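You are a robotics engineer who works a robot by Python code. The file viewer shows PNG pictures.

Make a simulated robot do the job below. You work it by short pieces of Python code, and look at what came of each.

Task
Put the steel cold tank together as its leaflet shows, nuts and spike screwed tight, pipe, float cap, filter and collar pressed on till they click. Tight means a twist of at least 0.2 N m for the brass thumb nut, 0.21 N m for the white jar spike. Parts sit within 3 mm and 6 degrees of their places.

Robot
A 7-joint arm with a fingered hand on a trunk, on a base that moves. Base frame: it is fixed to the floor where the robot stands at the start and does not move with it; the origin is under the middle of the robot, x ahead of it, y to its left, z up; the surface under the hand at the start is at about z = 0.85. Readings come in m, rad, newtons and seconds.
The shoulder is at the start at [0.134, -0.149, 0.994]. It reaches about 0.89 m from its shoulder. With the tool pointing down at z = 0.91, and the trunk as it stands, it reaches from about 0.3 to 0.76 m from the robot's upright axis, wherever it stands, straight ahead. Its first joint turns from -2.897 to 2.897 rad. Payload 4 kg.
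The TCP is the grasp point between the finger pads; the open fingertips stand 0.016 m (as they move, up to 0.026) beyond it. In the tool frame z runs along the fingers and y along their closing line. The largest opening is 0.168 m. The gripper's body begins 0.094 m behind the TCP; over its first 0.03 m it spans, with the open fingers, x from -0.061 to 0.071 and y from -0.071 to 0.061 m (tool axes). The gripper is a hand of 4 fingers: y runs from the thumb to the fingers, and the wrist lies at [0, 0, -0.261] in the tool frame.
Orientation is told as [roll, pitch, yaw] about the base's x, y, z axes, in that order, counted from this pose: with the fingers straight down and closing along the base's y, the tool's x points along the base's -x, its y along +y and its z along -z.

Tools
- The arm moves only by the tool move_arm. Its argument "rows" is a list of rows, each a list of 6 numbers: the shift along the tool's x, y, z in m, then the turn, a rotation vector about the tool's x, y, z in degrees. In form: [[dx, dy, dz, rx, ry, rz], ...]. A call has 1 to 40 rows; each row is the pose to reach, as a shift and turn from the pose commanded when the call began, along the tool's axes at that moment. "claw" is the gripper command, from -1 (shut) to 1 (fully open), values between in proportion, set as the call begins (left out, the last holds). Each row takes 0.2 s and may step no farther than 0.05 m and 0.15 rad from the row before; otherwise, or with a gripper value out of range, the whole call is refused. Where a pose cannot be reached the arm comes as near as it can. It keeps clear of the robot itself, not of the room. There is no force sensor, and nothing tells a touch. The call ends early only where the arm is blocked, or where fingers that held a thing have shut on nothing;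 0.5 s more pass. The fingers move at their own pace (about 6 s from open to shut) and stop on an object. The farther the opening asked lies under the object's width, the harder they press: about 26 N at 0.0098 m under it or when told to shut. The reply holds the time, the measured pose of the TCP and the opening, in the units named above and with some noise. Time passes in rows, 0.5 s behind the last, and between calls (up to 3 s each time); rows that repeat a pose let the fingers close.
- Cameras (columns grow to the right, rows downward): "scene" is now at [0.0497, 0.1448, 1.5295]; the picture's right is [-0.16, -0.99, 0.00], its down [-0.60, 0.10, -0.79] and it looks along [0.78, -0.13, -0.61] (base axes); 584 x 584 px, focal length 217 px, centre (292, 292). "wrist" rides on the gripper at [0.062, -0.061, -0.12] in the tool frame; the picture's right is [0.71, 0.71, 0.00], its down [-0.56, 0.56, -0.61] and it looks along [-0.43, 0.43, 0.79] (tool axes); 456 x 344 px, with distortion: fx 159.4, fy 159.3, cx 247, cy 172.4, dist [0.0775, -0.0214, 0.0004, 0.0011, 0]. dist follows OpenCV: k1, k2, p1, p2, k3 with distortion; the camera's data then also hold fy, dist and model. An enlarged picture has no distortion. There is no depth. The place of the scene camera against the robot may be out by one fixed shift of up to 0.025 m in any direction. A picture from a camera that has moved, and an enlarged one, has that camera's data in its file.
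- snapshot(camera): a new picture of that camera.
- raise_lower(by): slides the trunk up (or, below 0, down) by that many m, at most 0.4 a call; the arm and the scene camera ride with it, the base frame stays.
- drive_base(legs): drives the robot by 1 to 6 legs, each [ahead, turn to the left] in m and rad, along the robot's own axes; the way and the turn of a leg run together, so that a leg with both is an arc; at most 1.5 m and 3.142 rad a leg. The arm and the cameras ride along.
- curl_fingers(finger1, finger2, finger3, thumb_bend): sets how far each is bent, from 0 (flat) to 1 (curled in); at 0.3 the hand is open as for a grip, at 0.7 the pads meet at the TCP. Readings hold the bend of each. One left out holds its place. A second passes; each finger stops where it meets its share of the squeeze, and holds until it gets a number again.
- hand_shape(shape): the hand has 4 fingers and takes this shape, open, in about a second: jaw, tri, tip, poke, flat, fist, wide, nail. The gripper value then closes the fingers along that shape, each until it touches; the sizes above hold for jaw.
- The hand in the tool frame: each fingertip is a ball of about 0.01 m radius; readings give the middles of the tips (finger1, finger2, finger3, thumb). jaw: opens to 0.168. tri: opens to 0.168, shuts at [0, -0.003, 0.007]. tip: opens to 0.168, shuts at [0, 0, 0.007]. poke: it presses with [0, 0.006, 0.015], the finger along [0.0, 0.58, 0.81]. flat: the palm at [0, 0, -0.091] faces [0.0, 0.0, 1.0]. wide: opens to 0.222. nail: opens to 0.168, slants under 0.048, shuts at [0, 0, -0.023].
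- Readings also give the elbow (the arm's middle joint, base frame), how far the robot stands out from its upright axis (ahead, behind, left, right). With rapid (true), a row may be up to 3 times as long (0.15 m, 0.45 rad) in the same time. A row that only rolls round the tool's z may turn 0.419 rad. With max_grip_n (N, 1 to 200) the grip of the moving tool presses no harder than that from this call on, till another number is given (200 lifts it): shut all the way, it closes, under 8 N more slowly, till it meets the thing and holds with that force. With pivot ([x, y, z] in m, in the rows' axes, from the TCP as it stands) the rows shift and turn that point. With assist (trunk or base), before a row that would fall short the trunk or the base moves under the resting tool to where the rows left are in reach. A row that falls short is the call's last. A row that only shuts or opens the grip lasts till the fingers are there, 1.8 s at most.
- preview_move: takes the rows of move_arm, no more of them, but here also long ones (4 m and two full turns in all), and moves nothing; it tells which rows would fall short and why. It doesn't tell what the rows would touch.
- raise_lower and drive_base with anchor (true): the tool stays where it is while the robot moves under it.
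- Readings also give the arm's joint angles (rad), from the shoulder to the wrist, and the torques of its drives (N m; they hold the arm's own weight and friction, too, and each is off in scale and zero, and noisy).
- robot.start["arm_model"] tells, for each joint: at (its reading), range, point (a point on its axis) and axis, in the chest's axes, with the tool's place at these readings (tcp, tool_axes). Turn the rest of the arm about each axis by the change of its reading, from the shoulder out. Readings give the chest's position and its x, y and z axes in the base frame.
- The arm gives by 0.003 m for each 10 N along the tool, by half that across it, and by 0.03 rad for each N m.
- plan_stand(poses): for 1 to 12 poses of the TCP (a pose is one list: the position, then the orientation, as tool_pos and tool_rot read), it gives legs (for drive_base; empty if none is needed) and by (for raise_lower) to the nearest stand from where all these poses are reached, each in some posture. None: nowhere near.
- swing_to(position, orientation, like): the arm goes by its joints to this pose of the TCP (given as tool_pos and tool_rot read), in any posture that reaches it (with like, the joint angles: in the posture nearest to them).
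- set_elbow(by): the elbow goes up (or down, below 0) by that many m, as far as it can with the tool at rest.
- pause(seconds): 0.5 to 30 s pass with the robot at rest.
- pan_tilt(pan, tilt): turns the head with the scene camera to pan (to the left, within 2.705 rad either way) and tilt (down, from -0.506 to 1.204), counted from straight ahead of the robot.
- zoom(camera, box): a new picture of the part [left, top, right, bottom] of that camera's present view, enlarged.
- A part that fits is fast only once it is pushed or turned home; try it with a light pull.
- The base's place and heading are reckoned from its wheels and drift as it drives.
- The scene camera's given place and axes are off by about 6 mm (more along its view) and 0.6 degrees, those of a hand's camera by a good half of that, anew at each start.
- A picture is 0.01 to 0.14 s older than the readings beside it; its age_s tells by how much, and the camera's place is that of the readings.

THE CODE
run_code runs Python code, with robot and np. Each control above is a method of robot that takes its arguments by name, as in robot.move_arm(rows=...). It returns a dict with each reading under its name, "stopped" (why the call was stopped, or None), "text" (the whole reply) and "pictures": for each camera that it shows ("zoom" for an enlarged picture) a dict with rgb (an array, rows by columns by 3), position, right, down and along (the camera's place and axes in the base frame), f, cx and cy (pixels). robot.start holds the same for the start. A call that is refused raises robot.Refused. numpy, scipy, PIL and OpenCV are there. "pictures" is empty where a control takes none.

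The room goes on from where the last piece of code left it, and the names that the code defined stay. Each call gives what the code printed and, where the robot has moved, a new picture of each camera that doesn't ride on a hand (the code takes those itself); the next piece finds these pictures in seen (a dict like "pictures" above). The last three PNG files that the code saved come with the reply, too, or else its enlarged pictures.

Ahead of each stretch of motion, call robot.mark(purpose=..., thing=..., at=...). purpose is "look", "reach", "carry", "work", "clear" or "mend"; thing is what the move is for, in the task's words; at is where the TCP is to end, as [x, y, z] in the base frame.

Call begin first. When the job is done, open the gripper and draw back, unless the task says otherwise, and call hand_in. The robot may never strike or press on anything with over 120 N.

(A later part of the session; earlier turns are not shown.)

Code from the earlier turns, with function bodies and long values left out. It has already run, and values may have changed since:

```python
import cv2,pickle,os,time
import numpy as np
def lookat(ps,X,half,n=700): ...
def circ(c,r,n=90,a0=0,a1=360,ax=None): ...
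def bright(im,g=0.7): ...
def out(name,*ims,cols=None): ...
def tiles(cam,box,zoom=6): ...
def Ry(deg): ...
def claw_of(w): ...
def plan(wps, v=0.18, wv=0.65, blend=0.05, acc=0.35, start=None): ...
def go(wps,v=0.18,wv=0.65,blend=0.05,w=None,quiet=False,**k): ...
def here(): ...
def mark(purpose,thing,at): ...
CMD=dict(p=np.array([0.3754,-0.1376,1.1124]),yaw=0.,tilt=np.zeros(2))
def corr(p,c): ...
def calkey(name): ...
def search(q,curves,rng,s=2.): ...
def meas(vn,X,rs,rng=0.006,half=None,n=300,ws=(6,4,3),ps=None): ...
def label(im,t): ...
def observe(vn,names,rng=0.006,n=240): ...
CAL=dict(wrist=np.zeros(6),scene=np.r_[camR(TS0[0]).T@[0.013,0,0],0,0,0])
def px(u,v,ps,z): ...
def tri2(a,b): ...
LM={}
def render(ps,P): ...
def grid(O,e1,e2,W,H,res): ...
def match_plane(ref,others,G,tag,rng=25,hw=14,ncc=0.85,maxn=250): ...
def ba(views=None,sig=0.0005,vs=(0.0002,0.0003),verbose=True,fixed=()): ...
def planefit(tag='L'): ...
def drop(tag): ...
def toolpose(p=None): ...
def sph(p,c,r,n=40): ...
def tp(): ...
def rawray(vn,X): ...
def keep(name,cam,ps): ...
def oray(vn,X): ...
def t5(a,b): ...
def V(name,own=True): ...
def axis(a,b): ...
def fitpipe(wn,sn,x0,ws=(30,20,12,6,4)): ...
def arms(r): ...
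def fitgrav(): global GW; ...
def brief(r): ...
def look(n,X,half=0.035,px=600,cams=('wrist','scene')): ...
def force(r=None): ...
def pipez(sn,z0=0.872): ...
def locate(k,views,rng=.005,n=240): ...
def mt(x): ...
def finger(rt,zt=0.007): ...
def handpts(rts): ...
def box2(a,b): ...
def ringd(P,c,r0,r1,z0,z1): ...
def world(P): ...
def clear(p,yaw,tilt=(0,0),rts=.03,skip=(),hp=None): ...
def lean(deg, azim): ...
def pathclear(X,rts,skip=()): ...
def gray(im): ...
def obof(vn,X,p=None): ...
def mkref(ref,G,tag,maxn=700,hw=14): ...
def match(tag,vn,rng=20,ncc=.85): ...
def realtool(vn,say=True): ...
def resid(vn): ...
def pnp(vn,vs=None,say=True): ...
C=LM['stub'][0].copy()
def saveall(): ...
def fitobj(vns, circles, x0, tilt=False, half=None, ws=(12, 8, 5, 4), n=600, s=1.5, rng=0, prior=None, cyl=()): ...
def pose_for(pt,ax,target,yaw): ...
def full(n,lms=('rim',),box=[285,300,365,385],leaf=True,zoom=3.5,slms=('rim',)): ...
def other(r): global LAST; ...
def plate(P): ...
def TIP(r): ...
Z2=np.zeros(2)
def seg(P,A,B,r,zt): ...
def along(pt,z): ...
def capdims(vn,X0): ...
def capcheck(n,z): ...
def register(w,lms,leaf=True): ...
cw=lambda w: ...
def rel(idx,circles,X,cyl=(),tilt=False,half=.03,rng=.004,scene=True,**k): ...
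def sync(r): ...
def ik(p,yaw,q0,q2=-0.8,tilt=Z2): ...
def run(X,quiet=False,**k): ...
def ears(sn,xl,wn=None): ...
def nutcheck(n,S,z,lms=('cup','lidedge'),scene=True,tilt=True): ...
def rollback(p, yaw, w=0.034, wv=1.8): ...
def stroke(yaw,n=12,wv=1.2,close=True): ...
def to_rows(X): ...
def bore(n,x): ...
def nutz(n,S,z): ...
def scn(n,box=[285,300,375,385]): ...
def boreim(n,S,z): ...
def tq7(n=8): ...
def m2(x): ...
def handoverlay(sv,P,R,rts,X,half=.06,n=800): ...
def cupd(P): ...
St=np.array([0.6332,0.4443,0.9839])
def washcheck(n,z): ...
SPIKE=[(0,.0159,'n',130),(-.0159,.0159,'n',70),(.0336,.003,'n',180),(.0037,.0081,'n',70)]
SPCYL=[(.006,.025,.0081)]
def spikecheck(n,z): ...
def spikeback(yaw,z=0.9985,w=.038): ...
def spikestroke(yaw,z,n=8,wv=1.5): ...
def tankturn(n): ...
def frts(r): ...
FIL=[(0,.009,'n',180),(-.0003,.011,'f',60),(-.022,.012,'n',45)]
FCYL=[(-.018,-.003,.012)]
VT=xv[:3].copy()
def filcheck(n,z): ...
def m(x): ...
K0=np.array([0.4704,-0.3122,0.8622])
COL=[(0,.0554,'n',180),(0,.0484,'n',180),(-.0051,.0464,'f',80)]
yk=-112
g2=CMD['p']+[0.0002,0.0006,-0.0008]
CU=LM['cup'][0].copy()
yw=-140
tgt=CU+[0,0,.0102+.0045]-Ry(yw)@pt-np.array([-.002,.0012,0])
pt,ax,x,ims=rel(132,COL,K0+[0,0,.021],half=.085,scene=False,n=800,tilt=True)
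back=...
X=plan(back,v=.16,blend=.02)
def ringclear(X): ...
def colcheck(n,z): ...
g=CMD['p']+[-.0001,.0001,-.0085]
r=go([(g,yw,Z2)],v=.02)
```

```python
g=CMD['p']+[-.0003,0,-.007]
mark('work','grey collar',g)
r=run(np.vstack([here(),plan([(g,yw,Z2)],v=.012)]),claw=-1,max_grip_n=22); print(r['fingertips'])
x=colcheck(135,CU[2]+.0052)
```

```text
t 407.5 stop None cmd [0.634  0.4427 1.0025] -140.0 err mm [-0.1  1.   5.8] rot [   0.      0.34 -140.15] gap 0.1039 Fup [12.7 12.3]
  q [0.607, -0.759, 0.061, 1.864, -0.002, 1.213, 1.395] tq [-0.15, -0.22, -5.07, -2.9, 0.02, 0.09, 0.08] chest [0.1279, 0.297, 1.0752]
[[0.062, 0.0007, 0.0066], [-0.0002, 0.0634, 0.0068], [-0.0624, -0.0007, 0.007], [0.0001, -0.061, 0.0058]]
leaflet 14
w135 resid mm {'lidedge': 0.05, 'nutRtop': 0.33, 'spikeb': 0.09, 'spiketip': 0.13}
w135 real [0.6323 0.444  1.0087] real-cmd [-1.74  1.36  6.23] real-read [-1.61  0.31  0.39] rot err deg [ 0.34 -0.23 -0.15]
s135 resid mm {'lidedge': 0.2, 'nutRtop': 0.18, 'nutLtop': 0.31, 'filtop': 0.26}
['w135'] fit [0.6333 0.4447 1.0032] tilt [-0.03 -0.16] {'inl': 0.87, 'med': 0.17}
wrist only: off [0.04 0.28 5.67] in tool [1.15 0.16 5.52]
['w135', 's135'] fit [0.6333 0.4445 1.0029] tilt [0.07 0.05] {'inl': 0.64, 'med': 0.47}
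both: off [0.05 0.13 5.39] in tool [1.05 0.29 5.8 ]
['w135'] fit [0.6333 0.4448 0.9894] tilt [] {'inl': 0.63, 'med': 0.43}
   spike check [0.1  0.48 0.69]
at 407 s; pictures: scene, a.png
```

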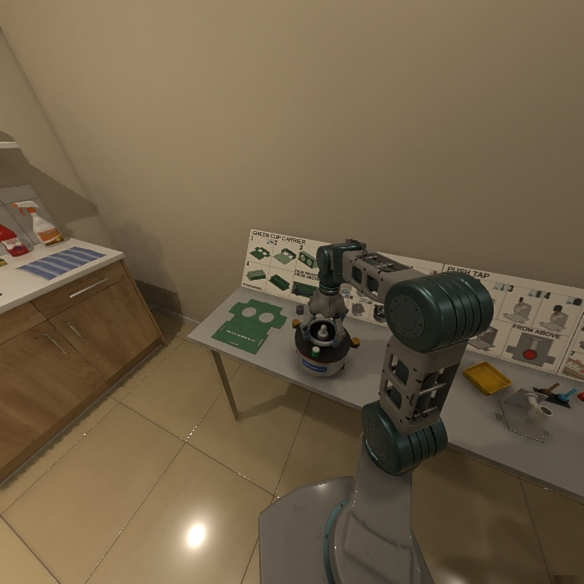

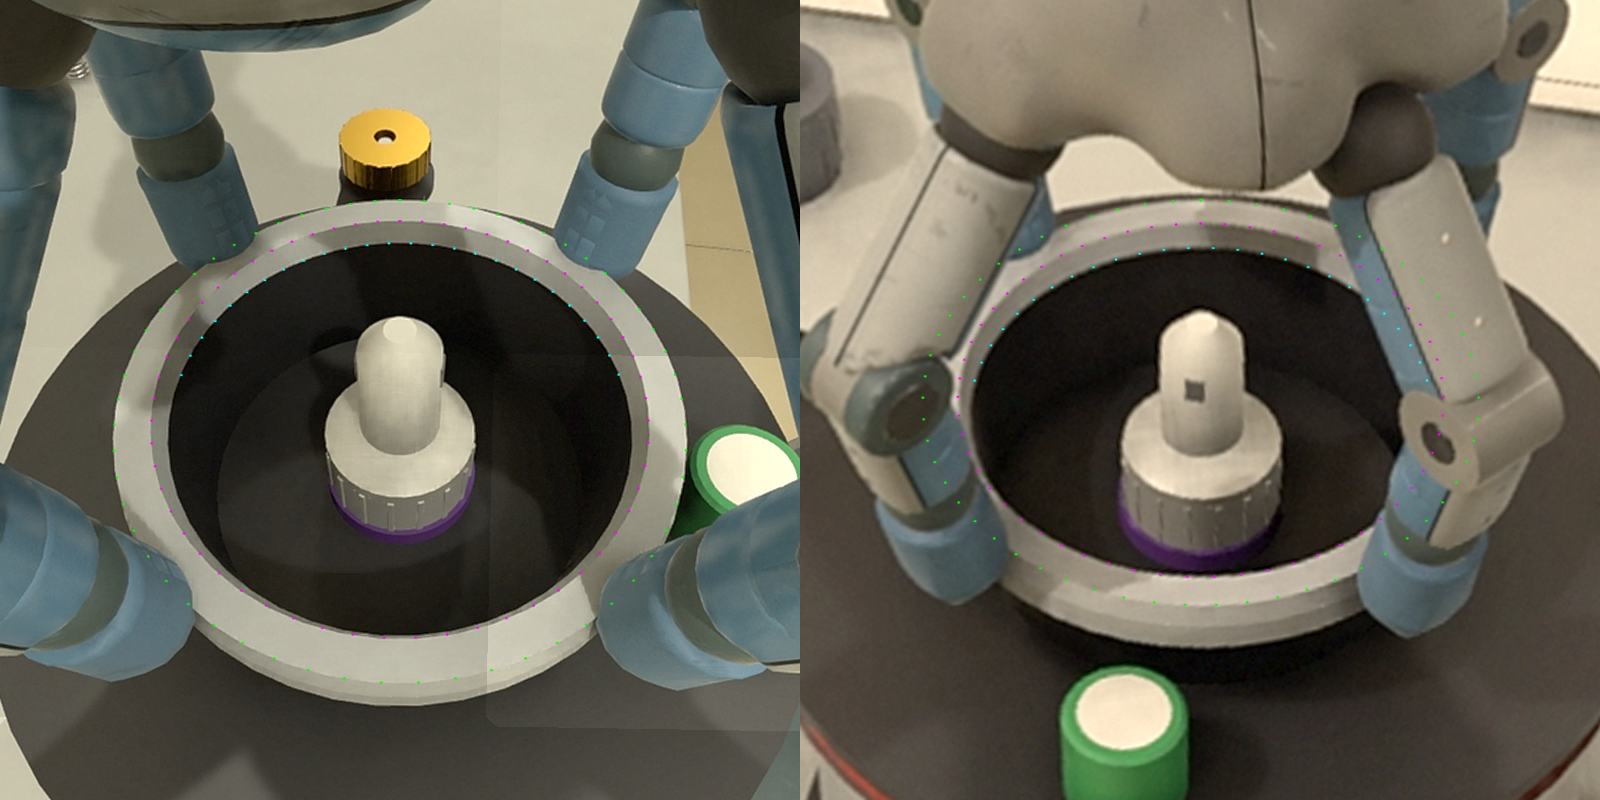

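```python
g=CMD['p']-[0,0,.004]
mark('work','grey collar',g)
r=go([(g,yw,Z2)],v=.015)
x=colcheck(136,CU[2]+.0052)
g[2]=1.0097
mark('work','grey collar',g)
r=go([(g,yw,Z2)],v=.02); print(r['fingertips'])
x=colcheck(137,CU[2]+.0052)
```

```text
t 408.1 stop None cmd [0.634  0.4427 0.9985] -140.0 err mm [-0.1  0.9  9.4] rot [   0.      0.34 -140.09] gap 0.104 Fup [23.1 22.6]
  q [0.607, -0.759, 0.061, 1.868, -0.003, 1.208, 1.395] tq [0.36, 0.39, -1.61, 0.0, 0.09, 0.08, 0.07] chest [0.1267, 0.2954, 1.0754]
leaflet 13
w136 resid mm {'lidedge': 0.05, 'nutRtop': 0.37, 'spikeb': 0.09, 'spiketip': 0.13}
w136 real [0.6323 0.444  1.0084] real-cmd [-1.77  1.3   9.93] real-read [-1.64  0.35  0.49] rot err deg [ 0.43 -0.35 -0.14]
s136 resid mm {'lidedge': 0.16, 'nutRtop': 0.16, 'nutLtop': 0.23, 'filtop': 0.21}
['w136'] fit [0.6333 0.4447 1.0033] tilt [-0.06 -0.17] {'inl': 0.84, 'med': 0.15}
wrist only: off [0.04 0.29 5.75] in tool [1.2  0.13 5.14]
['w136', 's136'] fit [0.6333 0.4445 1.0029] tilt [0.08 0.17] {'inl': 0.61, 'med': 0.53}
both: off [0.05 0.1  5.35] in tool [1.09 0.29 5.54]
['w136'] fit [0.6333 0.4448 0.9896] tilt [] {'inl': 0.58, 'med': 0.51}
   spike check [0.11 0.54 0.88]
t 409.1 stop None cmd [0.634  0.4427 1.0097] -140.0 err mm [-0.5  1.9  0.3] rot [   0.      0.06 -140.15] gap 0.1038 Fup [0.1 1.5]
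  q [0.606, -0.756, 0.058, 1.864, -0.003, 1.218, 1.393] tq [0.63, 0.98, -9.24, -5.97, 0.33, 0.41, 0.03] chest [0.1275, 0.2976, 1.0739]
[[0.062, 0.0007, 0.0066], [0.0003, 0.0622, 0.0067], [-0.0624, -0.0007, 0.007], [0.0001, -0.061, 0.0058]]
leaflet 16
w137 resid mm {'lidedge': 0.04, 'nutRtop': 0.38, 'spikeb': 0.1, 'spiketip': 0.1}
w137 real [0.6323 0.4438 1.0092] real-cmd [-1.71  1.19 -0.5 ] real-read [-1.18 -0.75 -0.8 ] rot err deg [ 0.31 -0.13 -0.12]
s137 resid mm {'lidedge': 0.2, 'nutRtop': 0.25, 'nutLtop': 0.19, 'filtop': 0.21}
['w137'] fit [0.6333 0.4446 1.0031] tilt [-0.05 -0.14] {'inl': 0.86, 'med': 0.17}
wrist only: off [0.04 0.23 5.6 ] in tool [1.2  0.06 6.09]
['w137', 's137'] fit [0.6333 0.4445 1.0029] tilt [0.07 0.06] {'inl': 0.63, 'med': 0.44}
both: off [0.06 0.1  5.36] in tool [1.14 0.18 6.34]
['w137'] fit [0.6333 0.4447 0.9893] tilt [] {'inl': 0.62, 'med': 0.49}
   spike check [0.09 0.41 0.57]
at 409 s; pictures: scene, a.png
```

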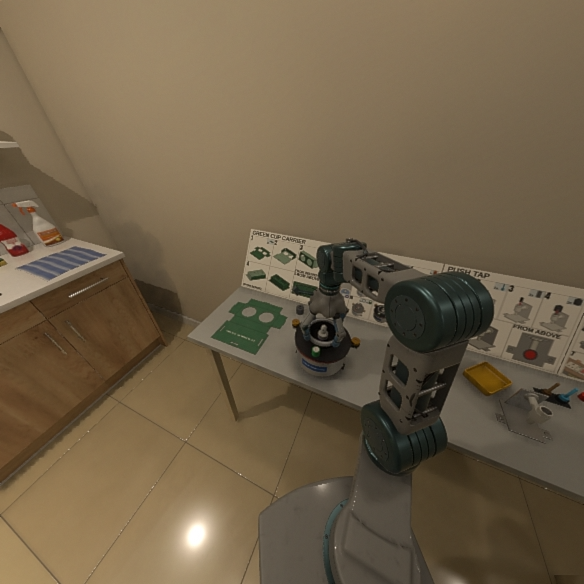

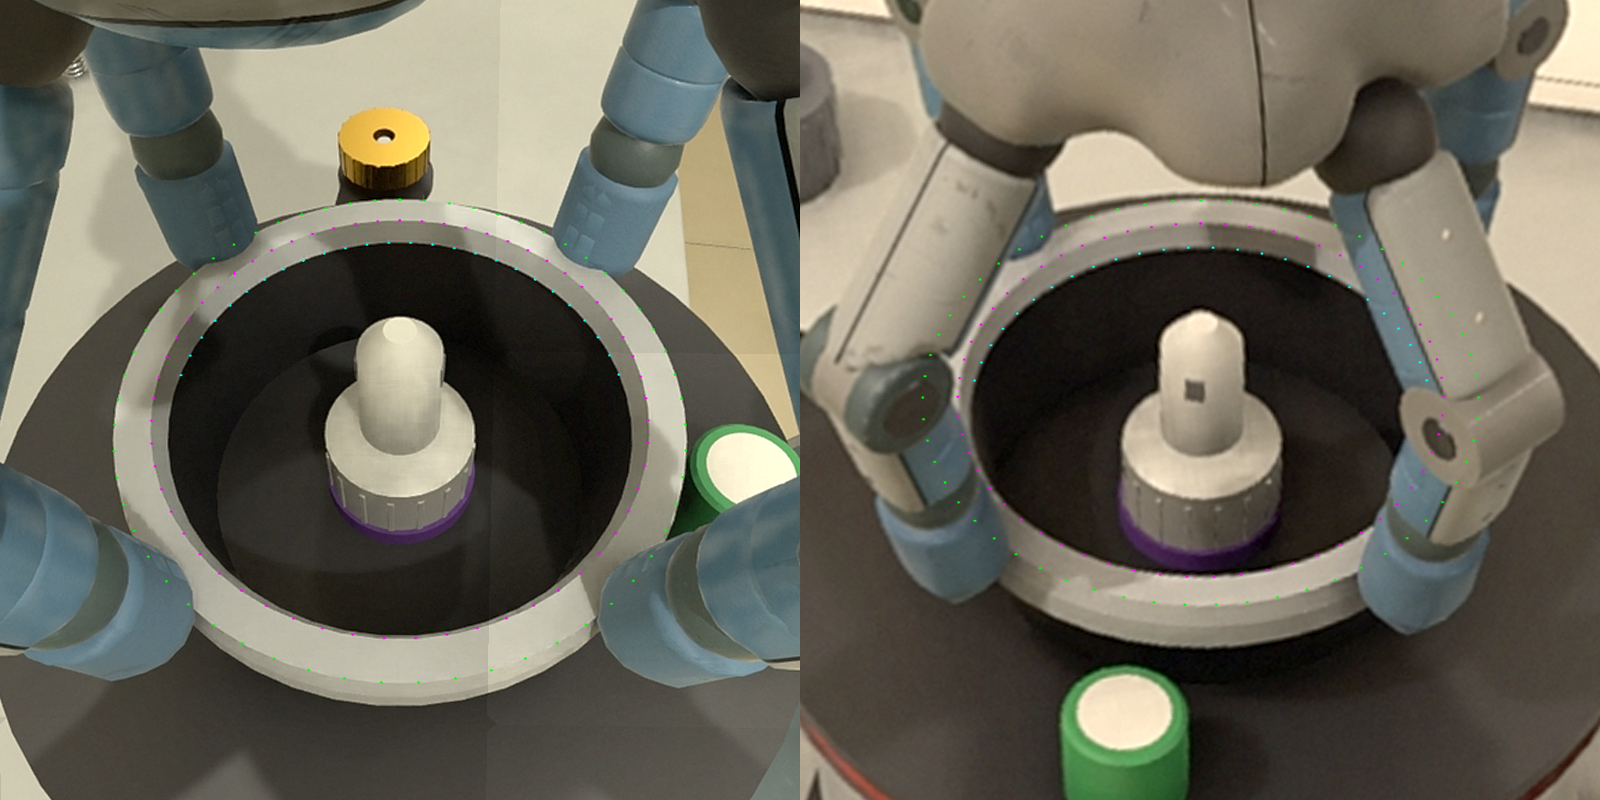

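```python
g=CMD['p']+[0,0,.0016]
mark('work','grey collar',g)
r=go([(g,yw,Z2)],v=.02); print(r['fingertips'])
x=colcheck(138,CU[2]+.0054)
```

```text
t 409.5 stop None cmd [0.634  0.4427 1.0113] -140.0 err mm [-0.4  1.8 -1.1] rot [  -0.11    0.06 -140.15] gap 0.1038 Fup [-4.7 -3.2]
  q [0.604, -0.754, 0.058, 1.862, -0.003, 1.22, 1.393] tq [0.87, 1.2, -10.84, -7.3, 0.36, 0.44, 0.05] chest [0.1277, 0.2977, 1.074]
[[0.062, 0.0007, 0.0066], [0.0003, 0.0622, 0.0067], [-0.0624, -0.0007, 0.007], [0.0001, -0.061, 0.0058]]
leaflet 16
w138 resid mm {'lidedge': 0.04, 'nutRtop': 0.36, 'spikeb': 0.11, 'spiketip': 0.11}
w138 real [0.6324 0.4439 1.0096] real-cmd [-1.66  1.23 -1.73] real-read [-1.23 -0.61 -0.63] rot err deg [ 0.29 -0.05 -0.12]
s138 resid mm {'lidedge': 0.16, 'nutRtop': 0.28, 'nutLtop': 0.21, 'filtop': 0.27}
['w138'] fit [0.6333 0.4447 1.0032] tilt [ 0.01 -0.15] {'inl': 0.86, 'med': 0.15}
wrist only: off [0.08 0.29 5.74] in tool [1.21 0.04 6.33]
['w138', 's138'] fit [0.6333 0.4445 1.003 ] tilt [0.11 0.1 ] {'inl': 0.65, 'med': 0.45}
both: off [0.08 0.15 5.44] in tool [1.12 0.16 6.62]
['w138'] fit [0.6333 0.4448 0.9895] tilt [] {'inl': 0.64, 'med': 0.5}
   spike check [0.13 0.5  0.75]
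at 410 s; pictures: scene, a.png
```

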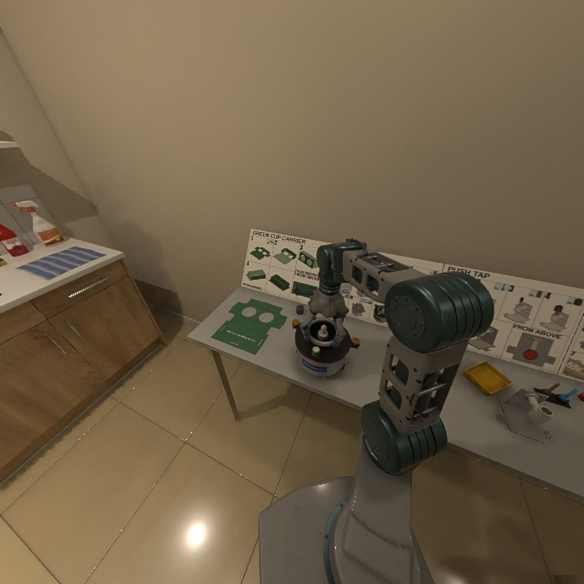

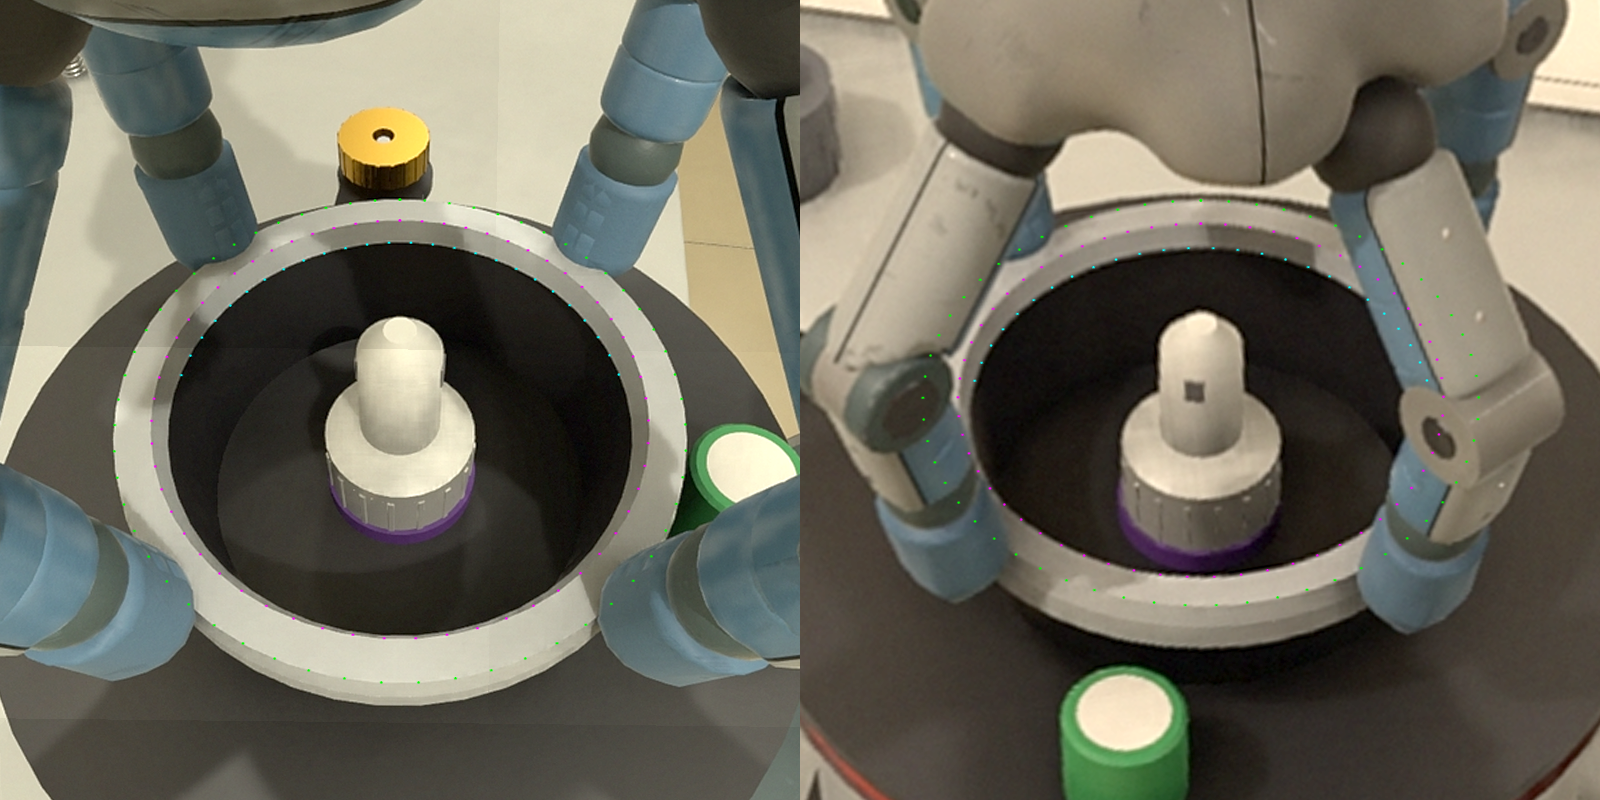

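```python
g=CMD['p'].copy(); g[2]=1.0092; end=np.array([0.58,0.22,1.11])
mark('clear','grey collar',end)
r=run(np.array([np.r_[g,np.radians(yw),0,0]]*3),claw=claw_of(.128),max_grip_n=200); print(r['fingertips'])
assert np.abs(np.array(r['fingertips'])[:,:2]).max(1).min()>.066
X=plan([(np.r_[g[:2],1.10],yw,Z2),(end,yw,Z2)],v=.15,blend=.03); print(pathclear(X,.074),pathclear(X,.094))
r=run(X,claw=1)
keep('s139','scene',tiles('scene',[180,250,584,480])); CAL[('view','s139')]=CAL[('view','s6')]
observe('s139',('lidedge','nutRtop','nutLtop','spikeb'),.001,n=600); pnp('s139')
xc,_=fitobj(['s139'],COL,CU+[0,0,.0053],tilt=True,half=.08,prior=[1e-4,1,1,1,1]); print('collar',np.round((xc[:3]-CU)*1e3,2))
xf,_=fitobj(['s139'],FIL,VT+[0,0,.0113],tilt=True,half=.03,cyl=FCYL,prior=[1e-4,1,1,1,1]); print('filter',np.round((xf[:3]-VT)*1e3,2))
out('a.png',bright(lookat(V('s139'),np.r_[C[:2],.95],.15,1000)['rgb']))
xx,yy=np.meshgrid(np.linspace(1.0,-.6,1800),np.linspace(1.0,.3,788)); Gt=np.dstack([yy,xx,np.full_like(xx,.853)])
out('b.png',bright(render(V('s0'),Gt)),bright(render(V('s139'),Gt)),cols=1)
```

```text
t 410.5 stop None cmd [0.634  0.4427 1.0092] -140.0 err mm [-0.3  1.5  1.1] rot [  -0.23    0.17 -140.03] gap 0.1281 Fup [ 0.6 -0.6]
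  q [0.604, -0.752, 0.058, 1.862, -0.01, 1.22, 1.396] tq [0.12, 0.08, -9.08, -6.54, -0.05, 0.01, 0.17] chest [0.1275, 0.2973, 1.0742]
[[0.074, 0.0002, 0.0069], [0.0002, 0.0743, 0.0083], [-0.0744, 0.0007, 0.0069], [0.0002, -0.0741, 0.0057]]
(9.7, 'cup', 'dist1', [0.634, 0.443, 1.016]) (27.4, 'cup', 'dist1', [0.634, 0.443, 1.016])
t 413.6 stop None cmd [0.58 0.22 1.11] -140.0 err mm [-1.  -0.8 -1.4] rot [  -0.23    0.17 -140.03] gap 0.1681 Fup [ 0.8 -0.8]
  q [1.049, -0.644, -0.208, 1.799, -0.211, 1.552, 1.045] tq [-0.34, -0.09, -5.72, -6.7, 0.14, 0.13, 0.07] chest [0.1282, 0.2962, 1.0751]
s139 resid mm {'lidedge': 0.14, 'nutRtop': 0.17, 'nutLtop': 0.09, 'spikeb': 0.13}
['s139'] fit [0.6332 0.4442 1.0029] tilt [-0.   -0.07] {'inl': 0.91, 'med': 0.51}
collar [-0.02 -0.19  5.35]
['s139'] fit [0.5626 0.4599 0.9902] tilt [-0.6  0. ] {'inl': 0.83, 'med': 0.26}
filter [-0.03 -0.22 11.64]
at 414 s; pictures: scene, a.png, b.png
```

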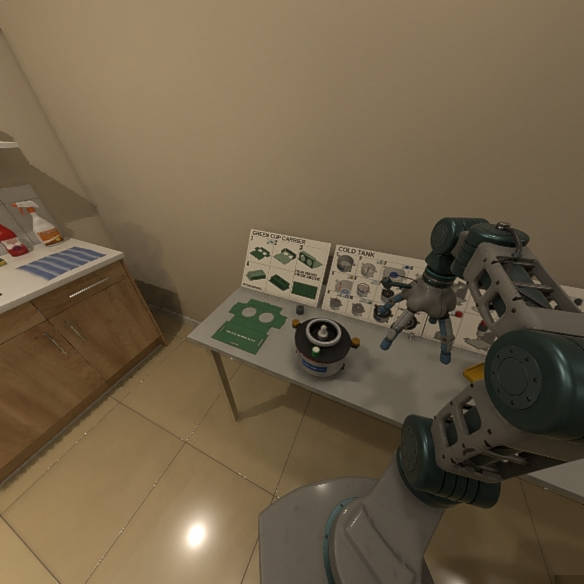

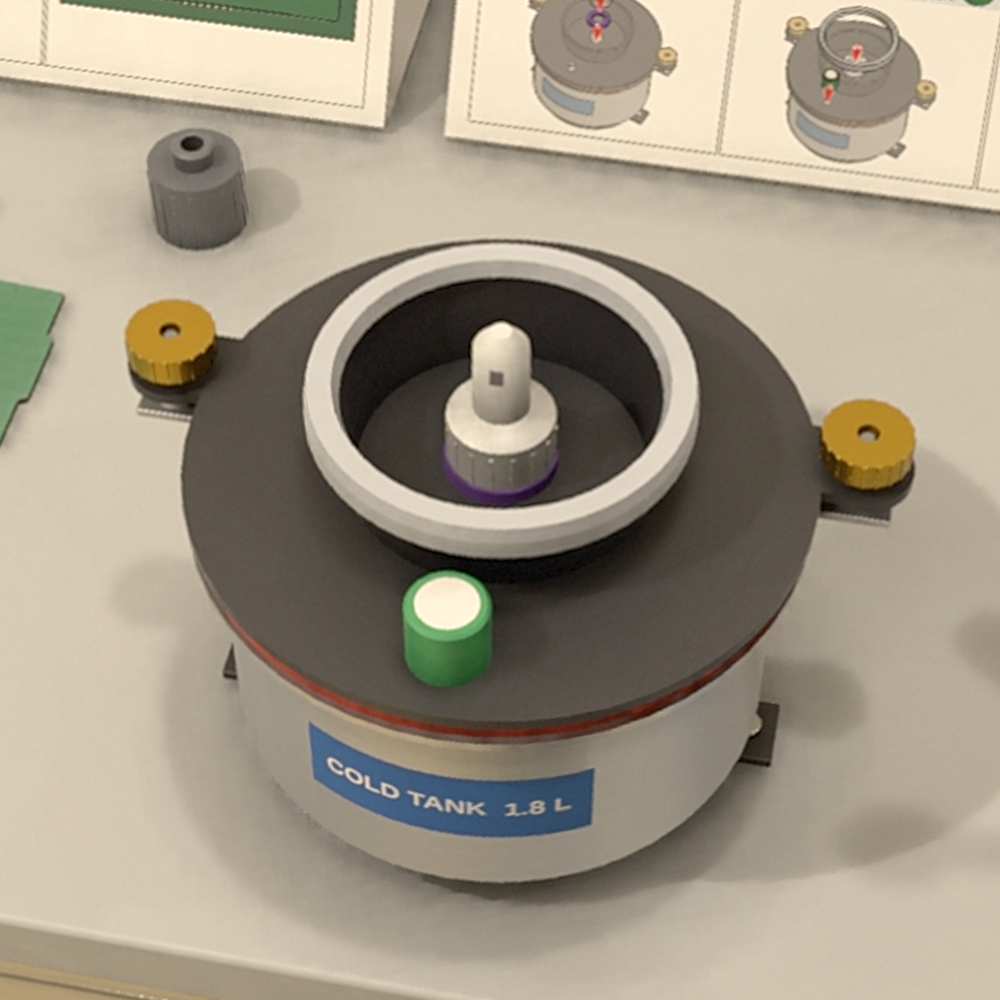

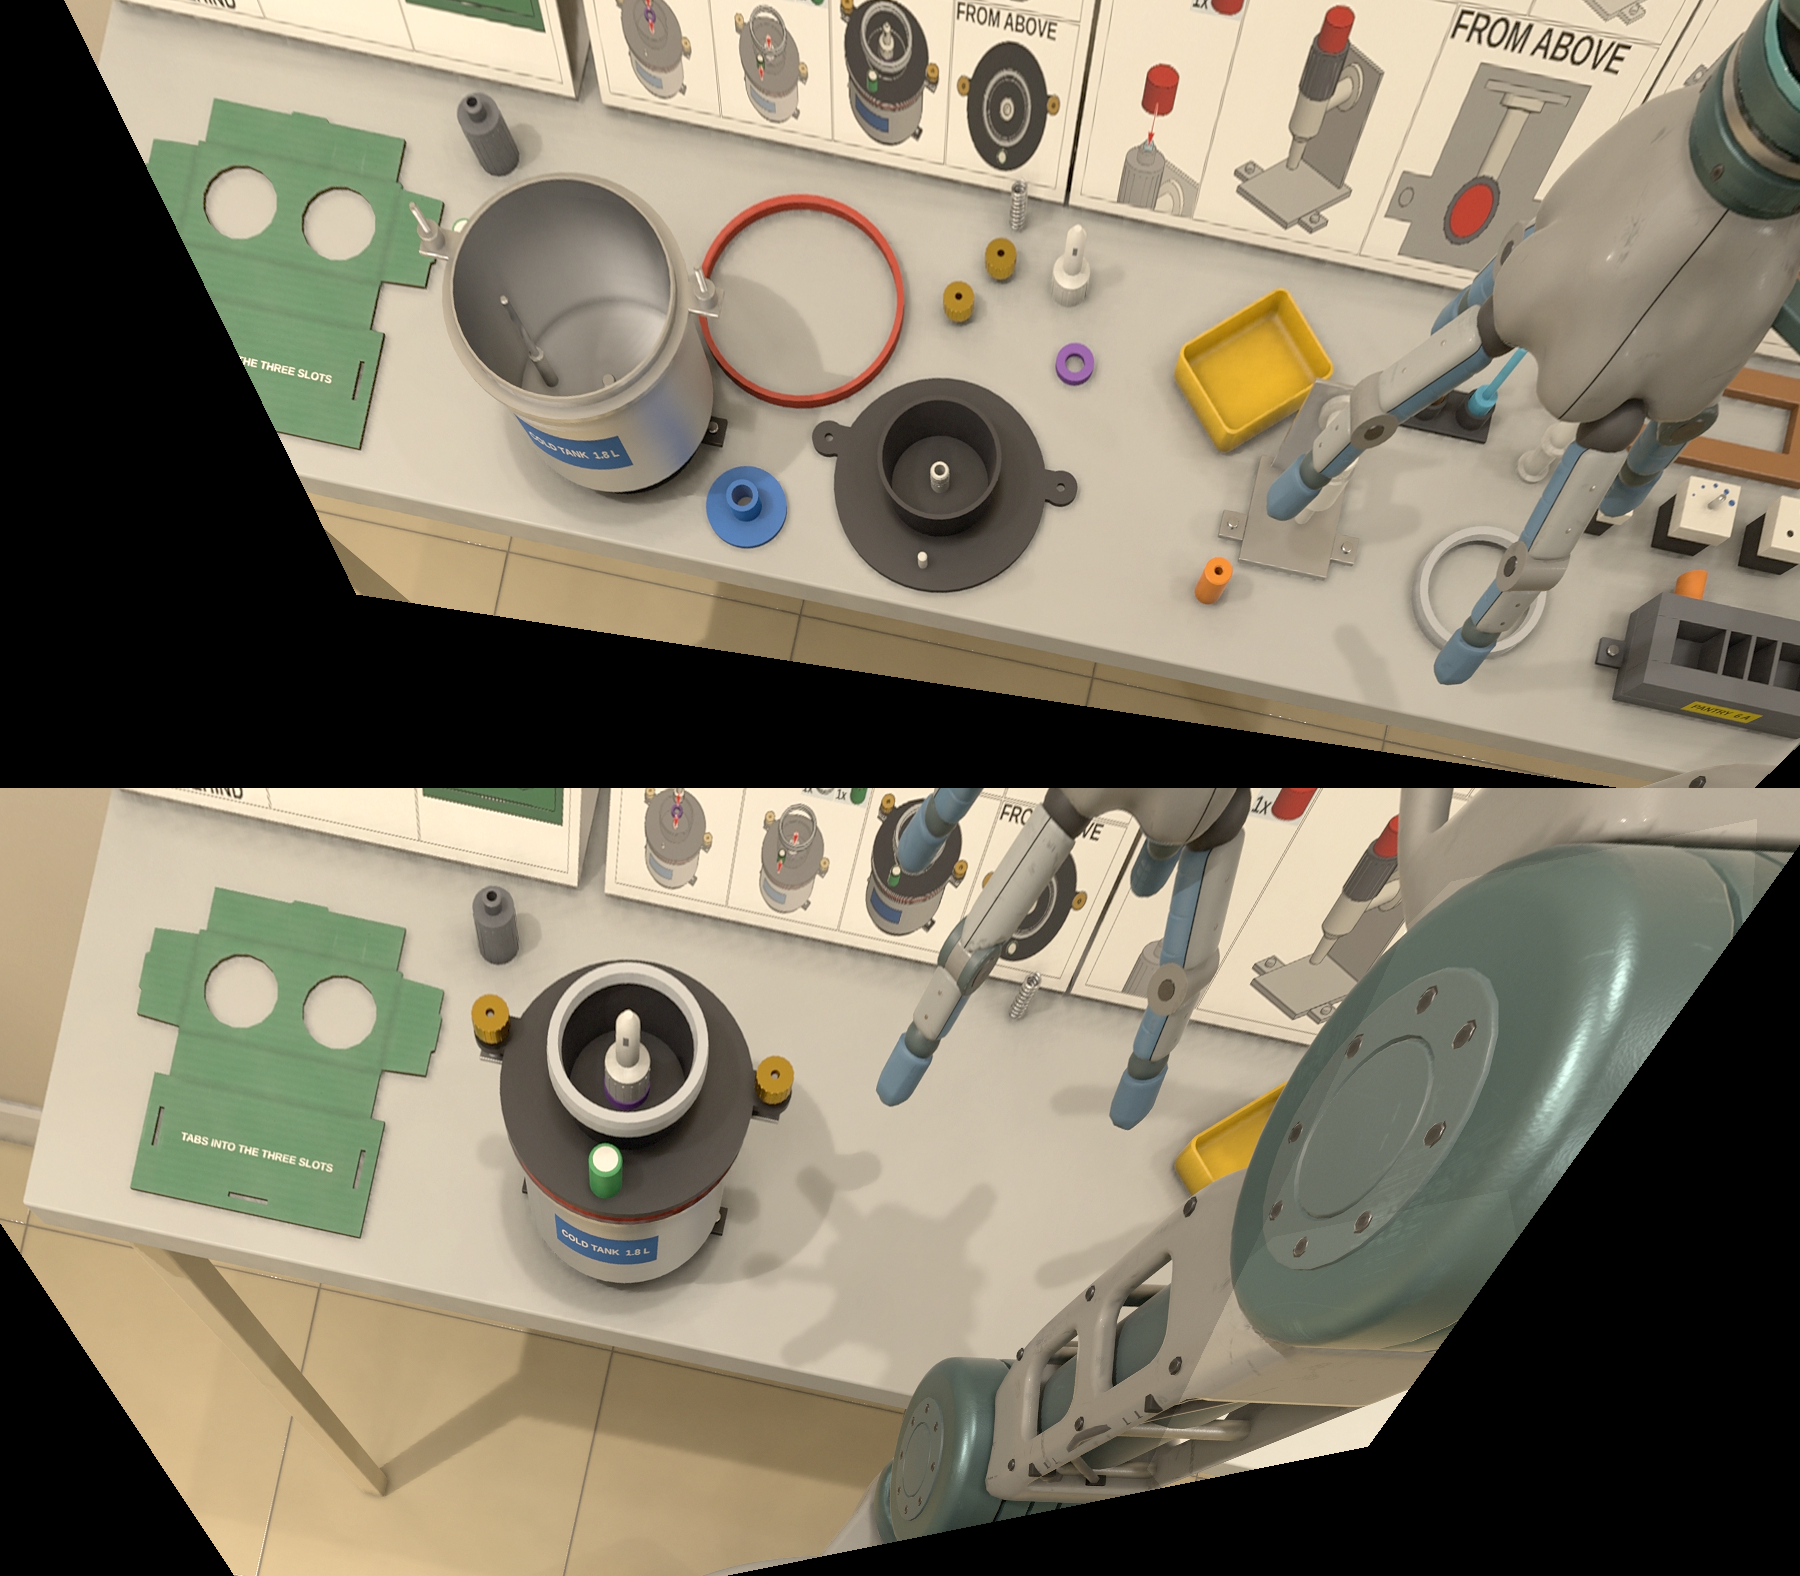

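```python
keep('w140','wrist',tiles('wrist',[0,0,456,344],5))
out('a.png',bright(lookat(V('w140'),[0.57,-0.27,.87],.25,900)['rgb']),bright(lookat(V('w129'),[0.55,-0.42,.87],.25,900)['rgb']))
```

```text
at 414 s; pictures: a.png
```

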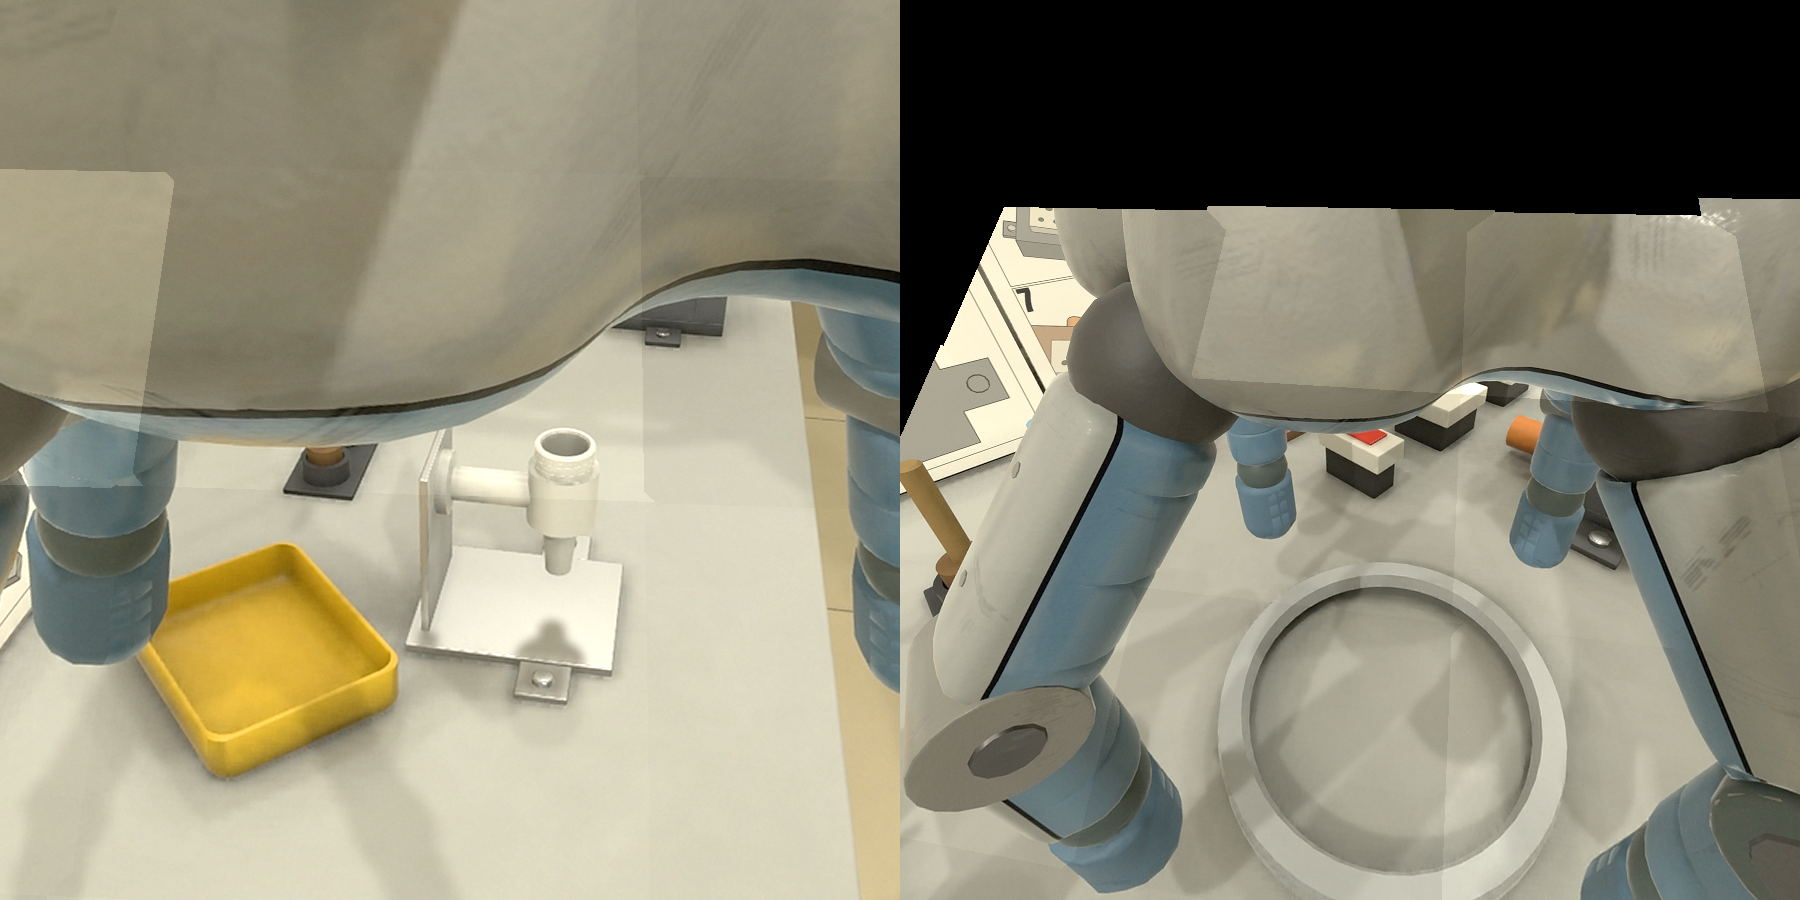

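Request:
hand_in()

```text
Handed in.
```

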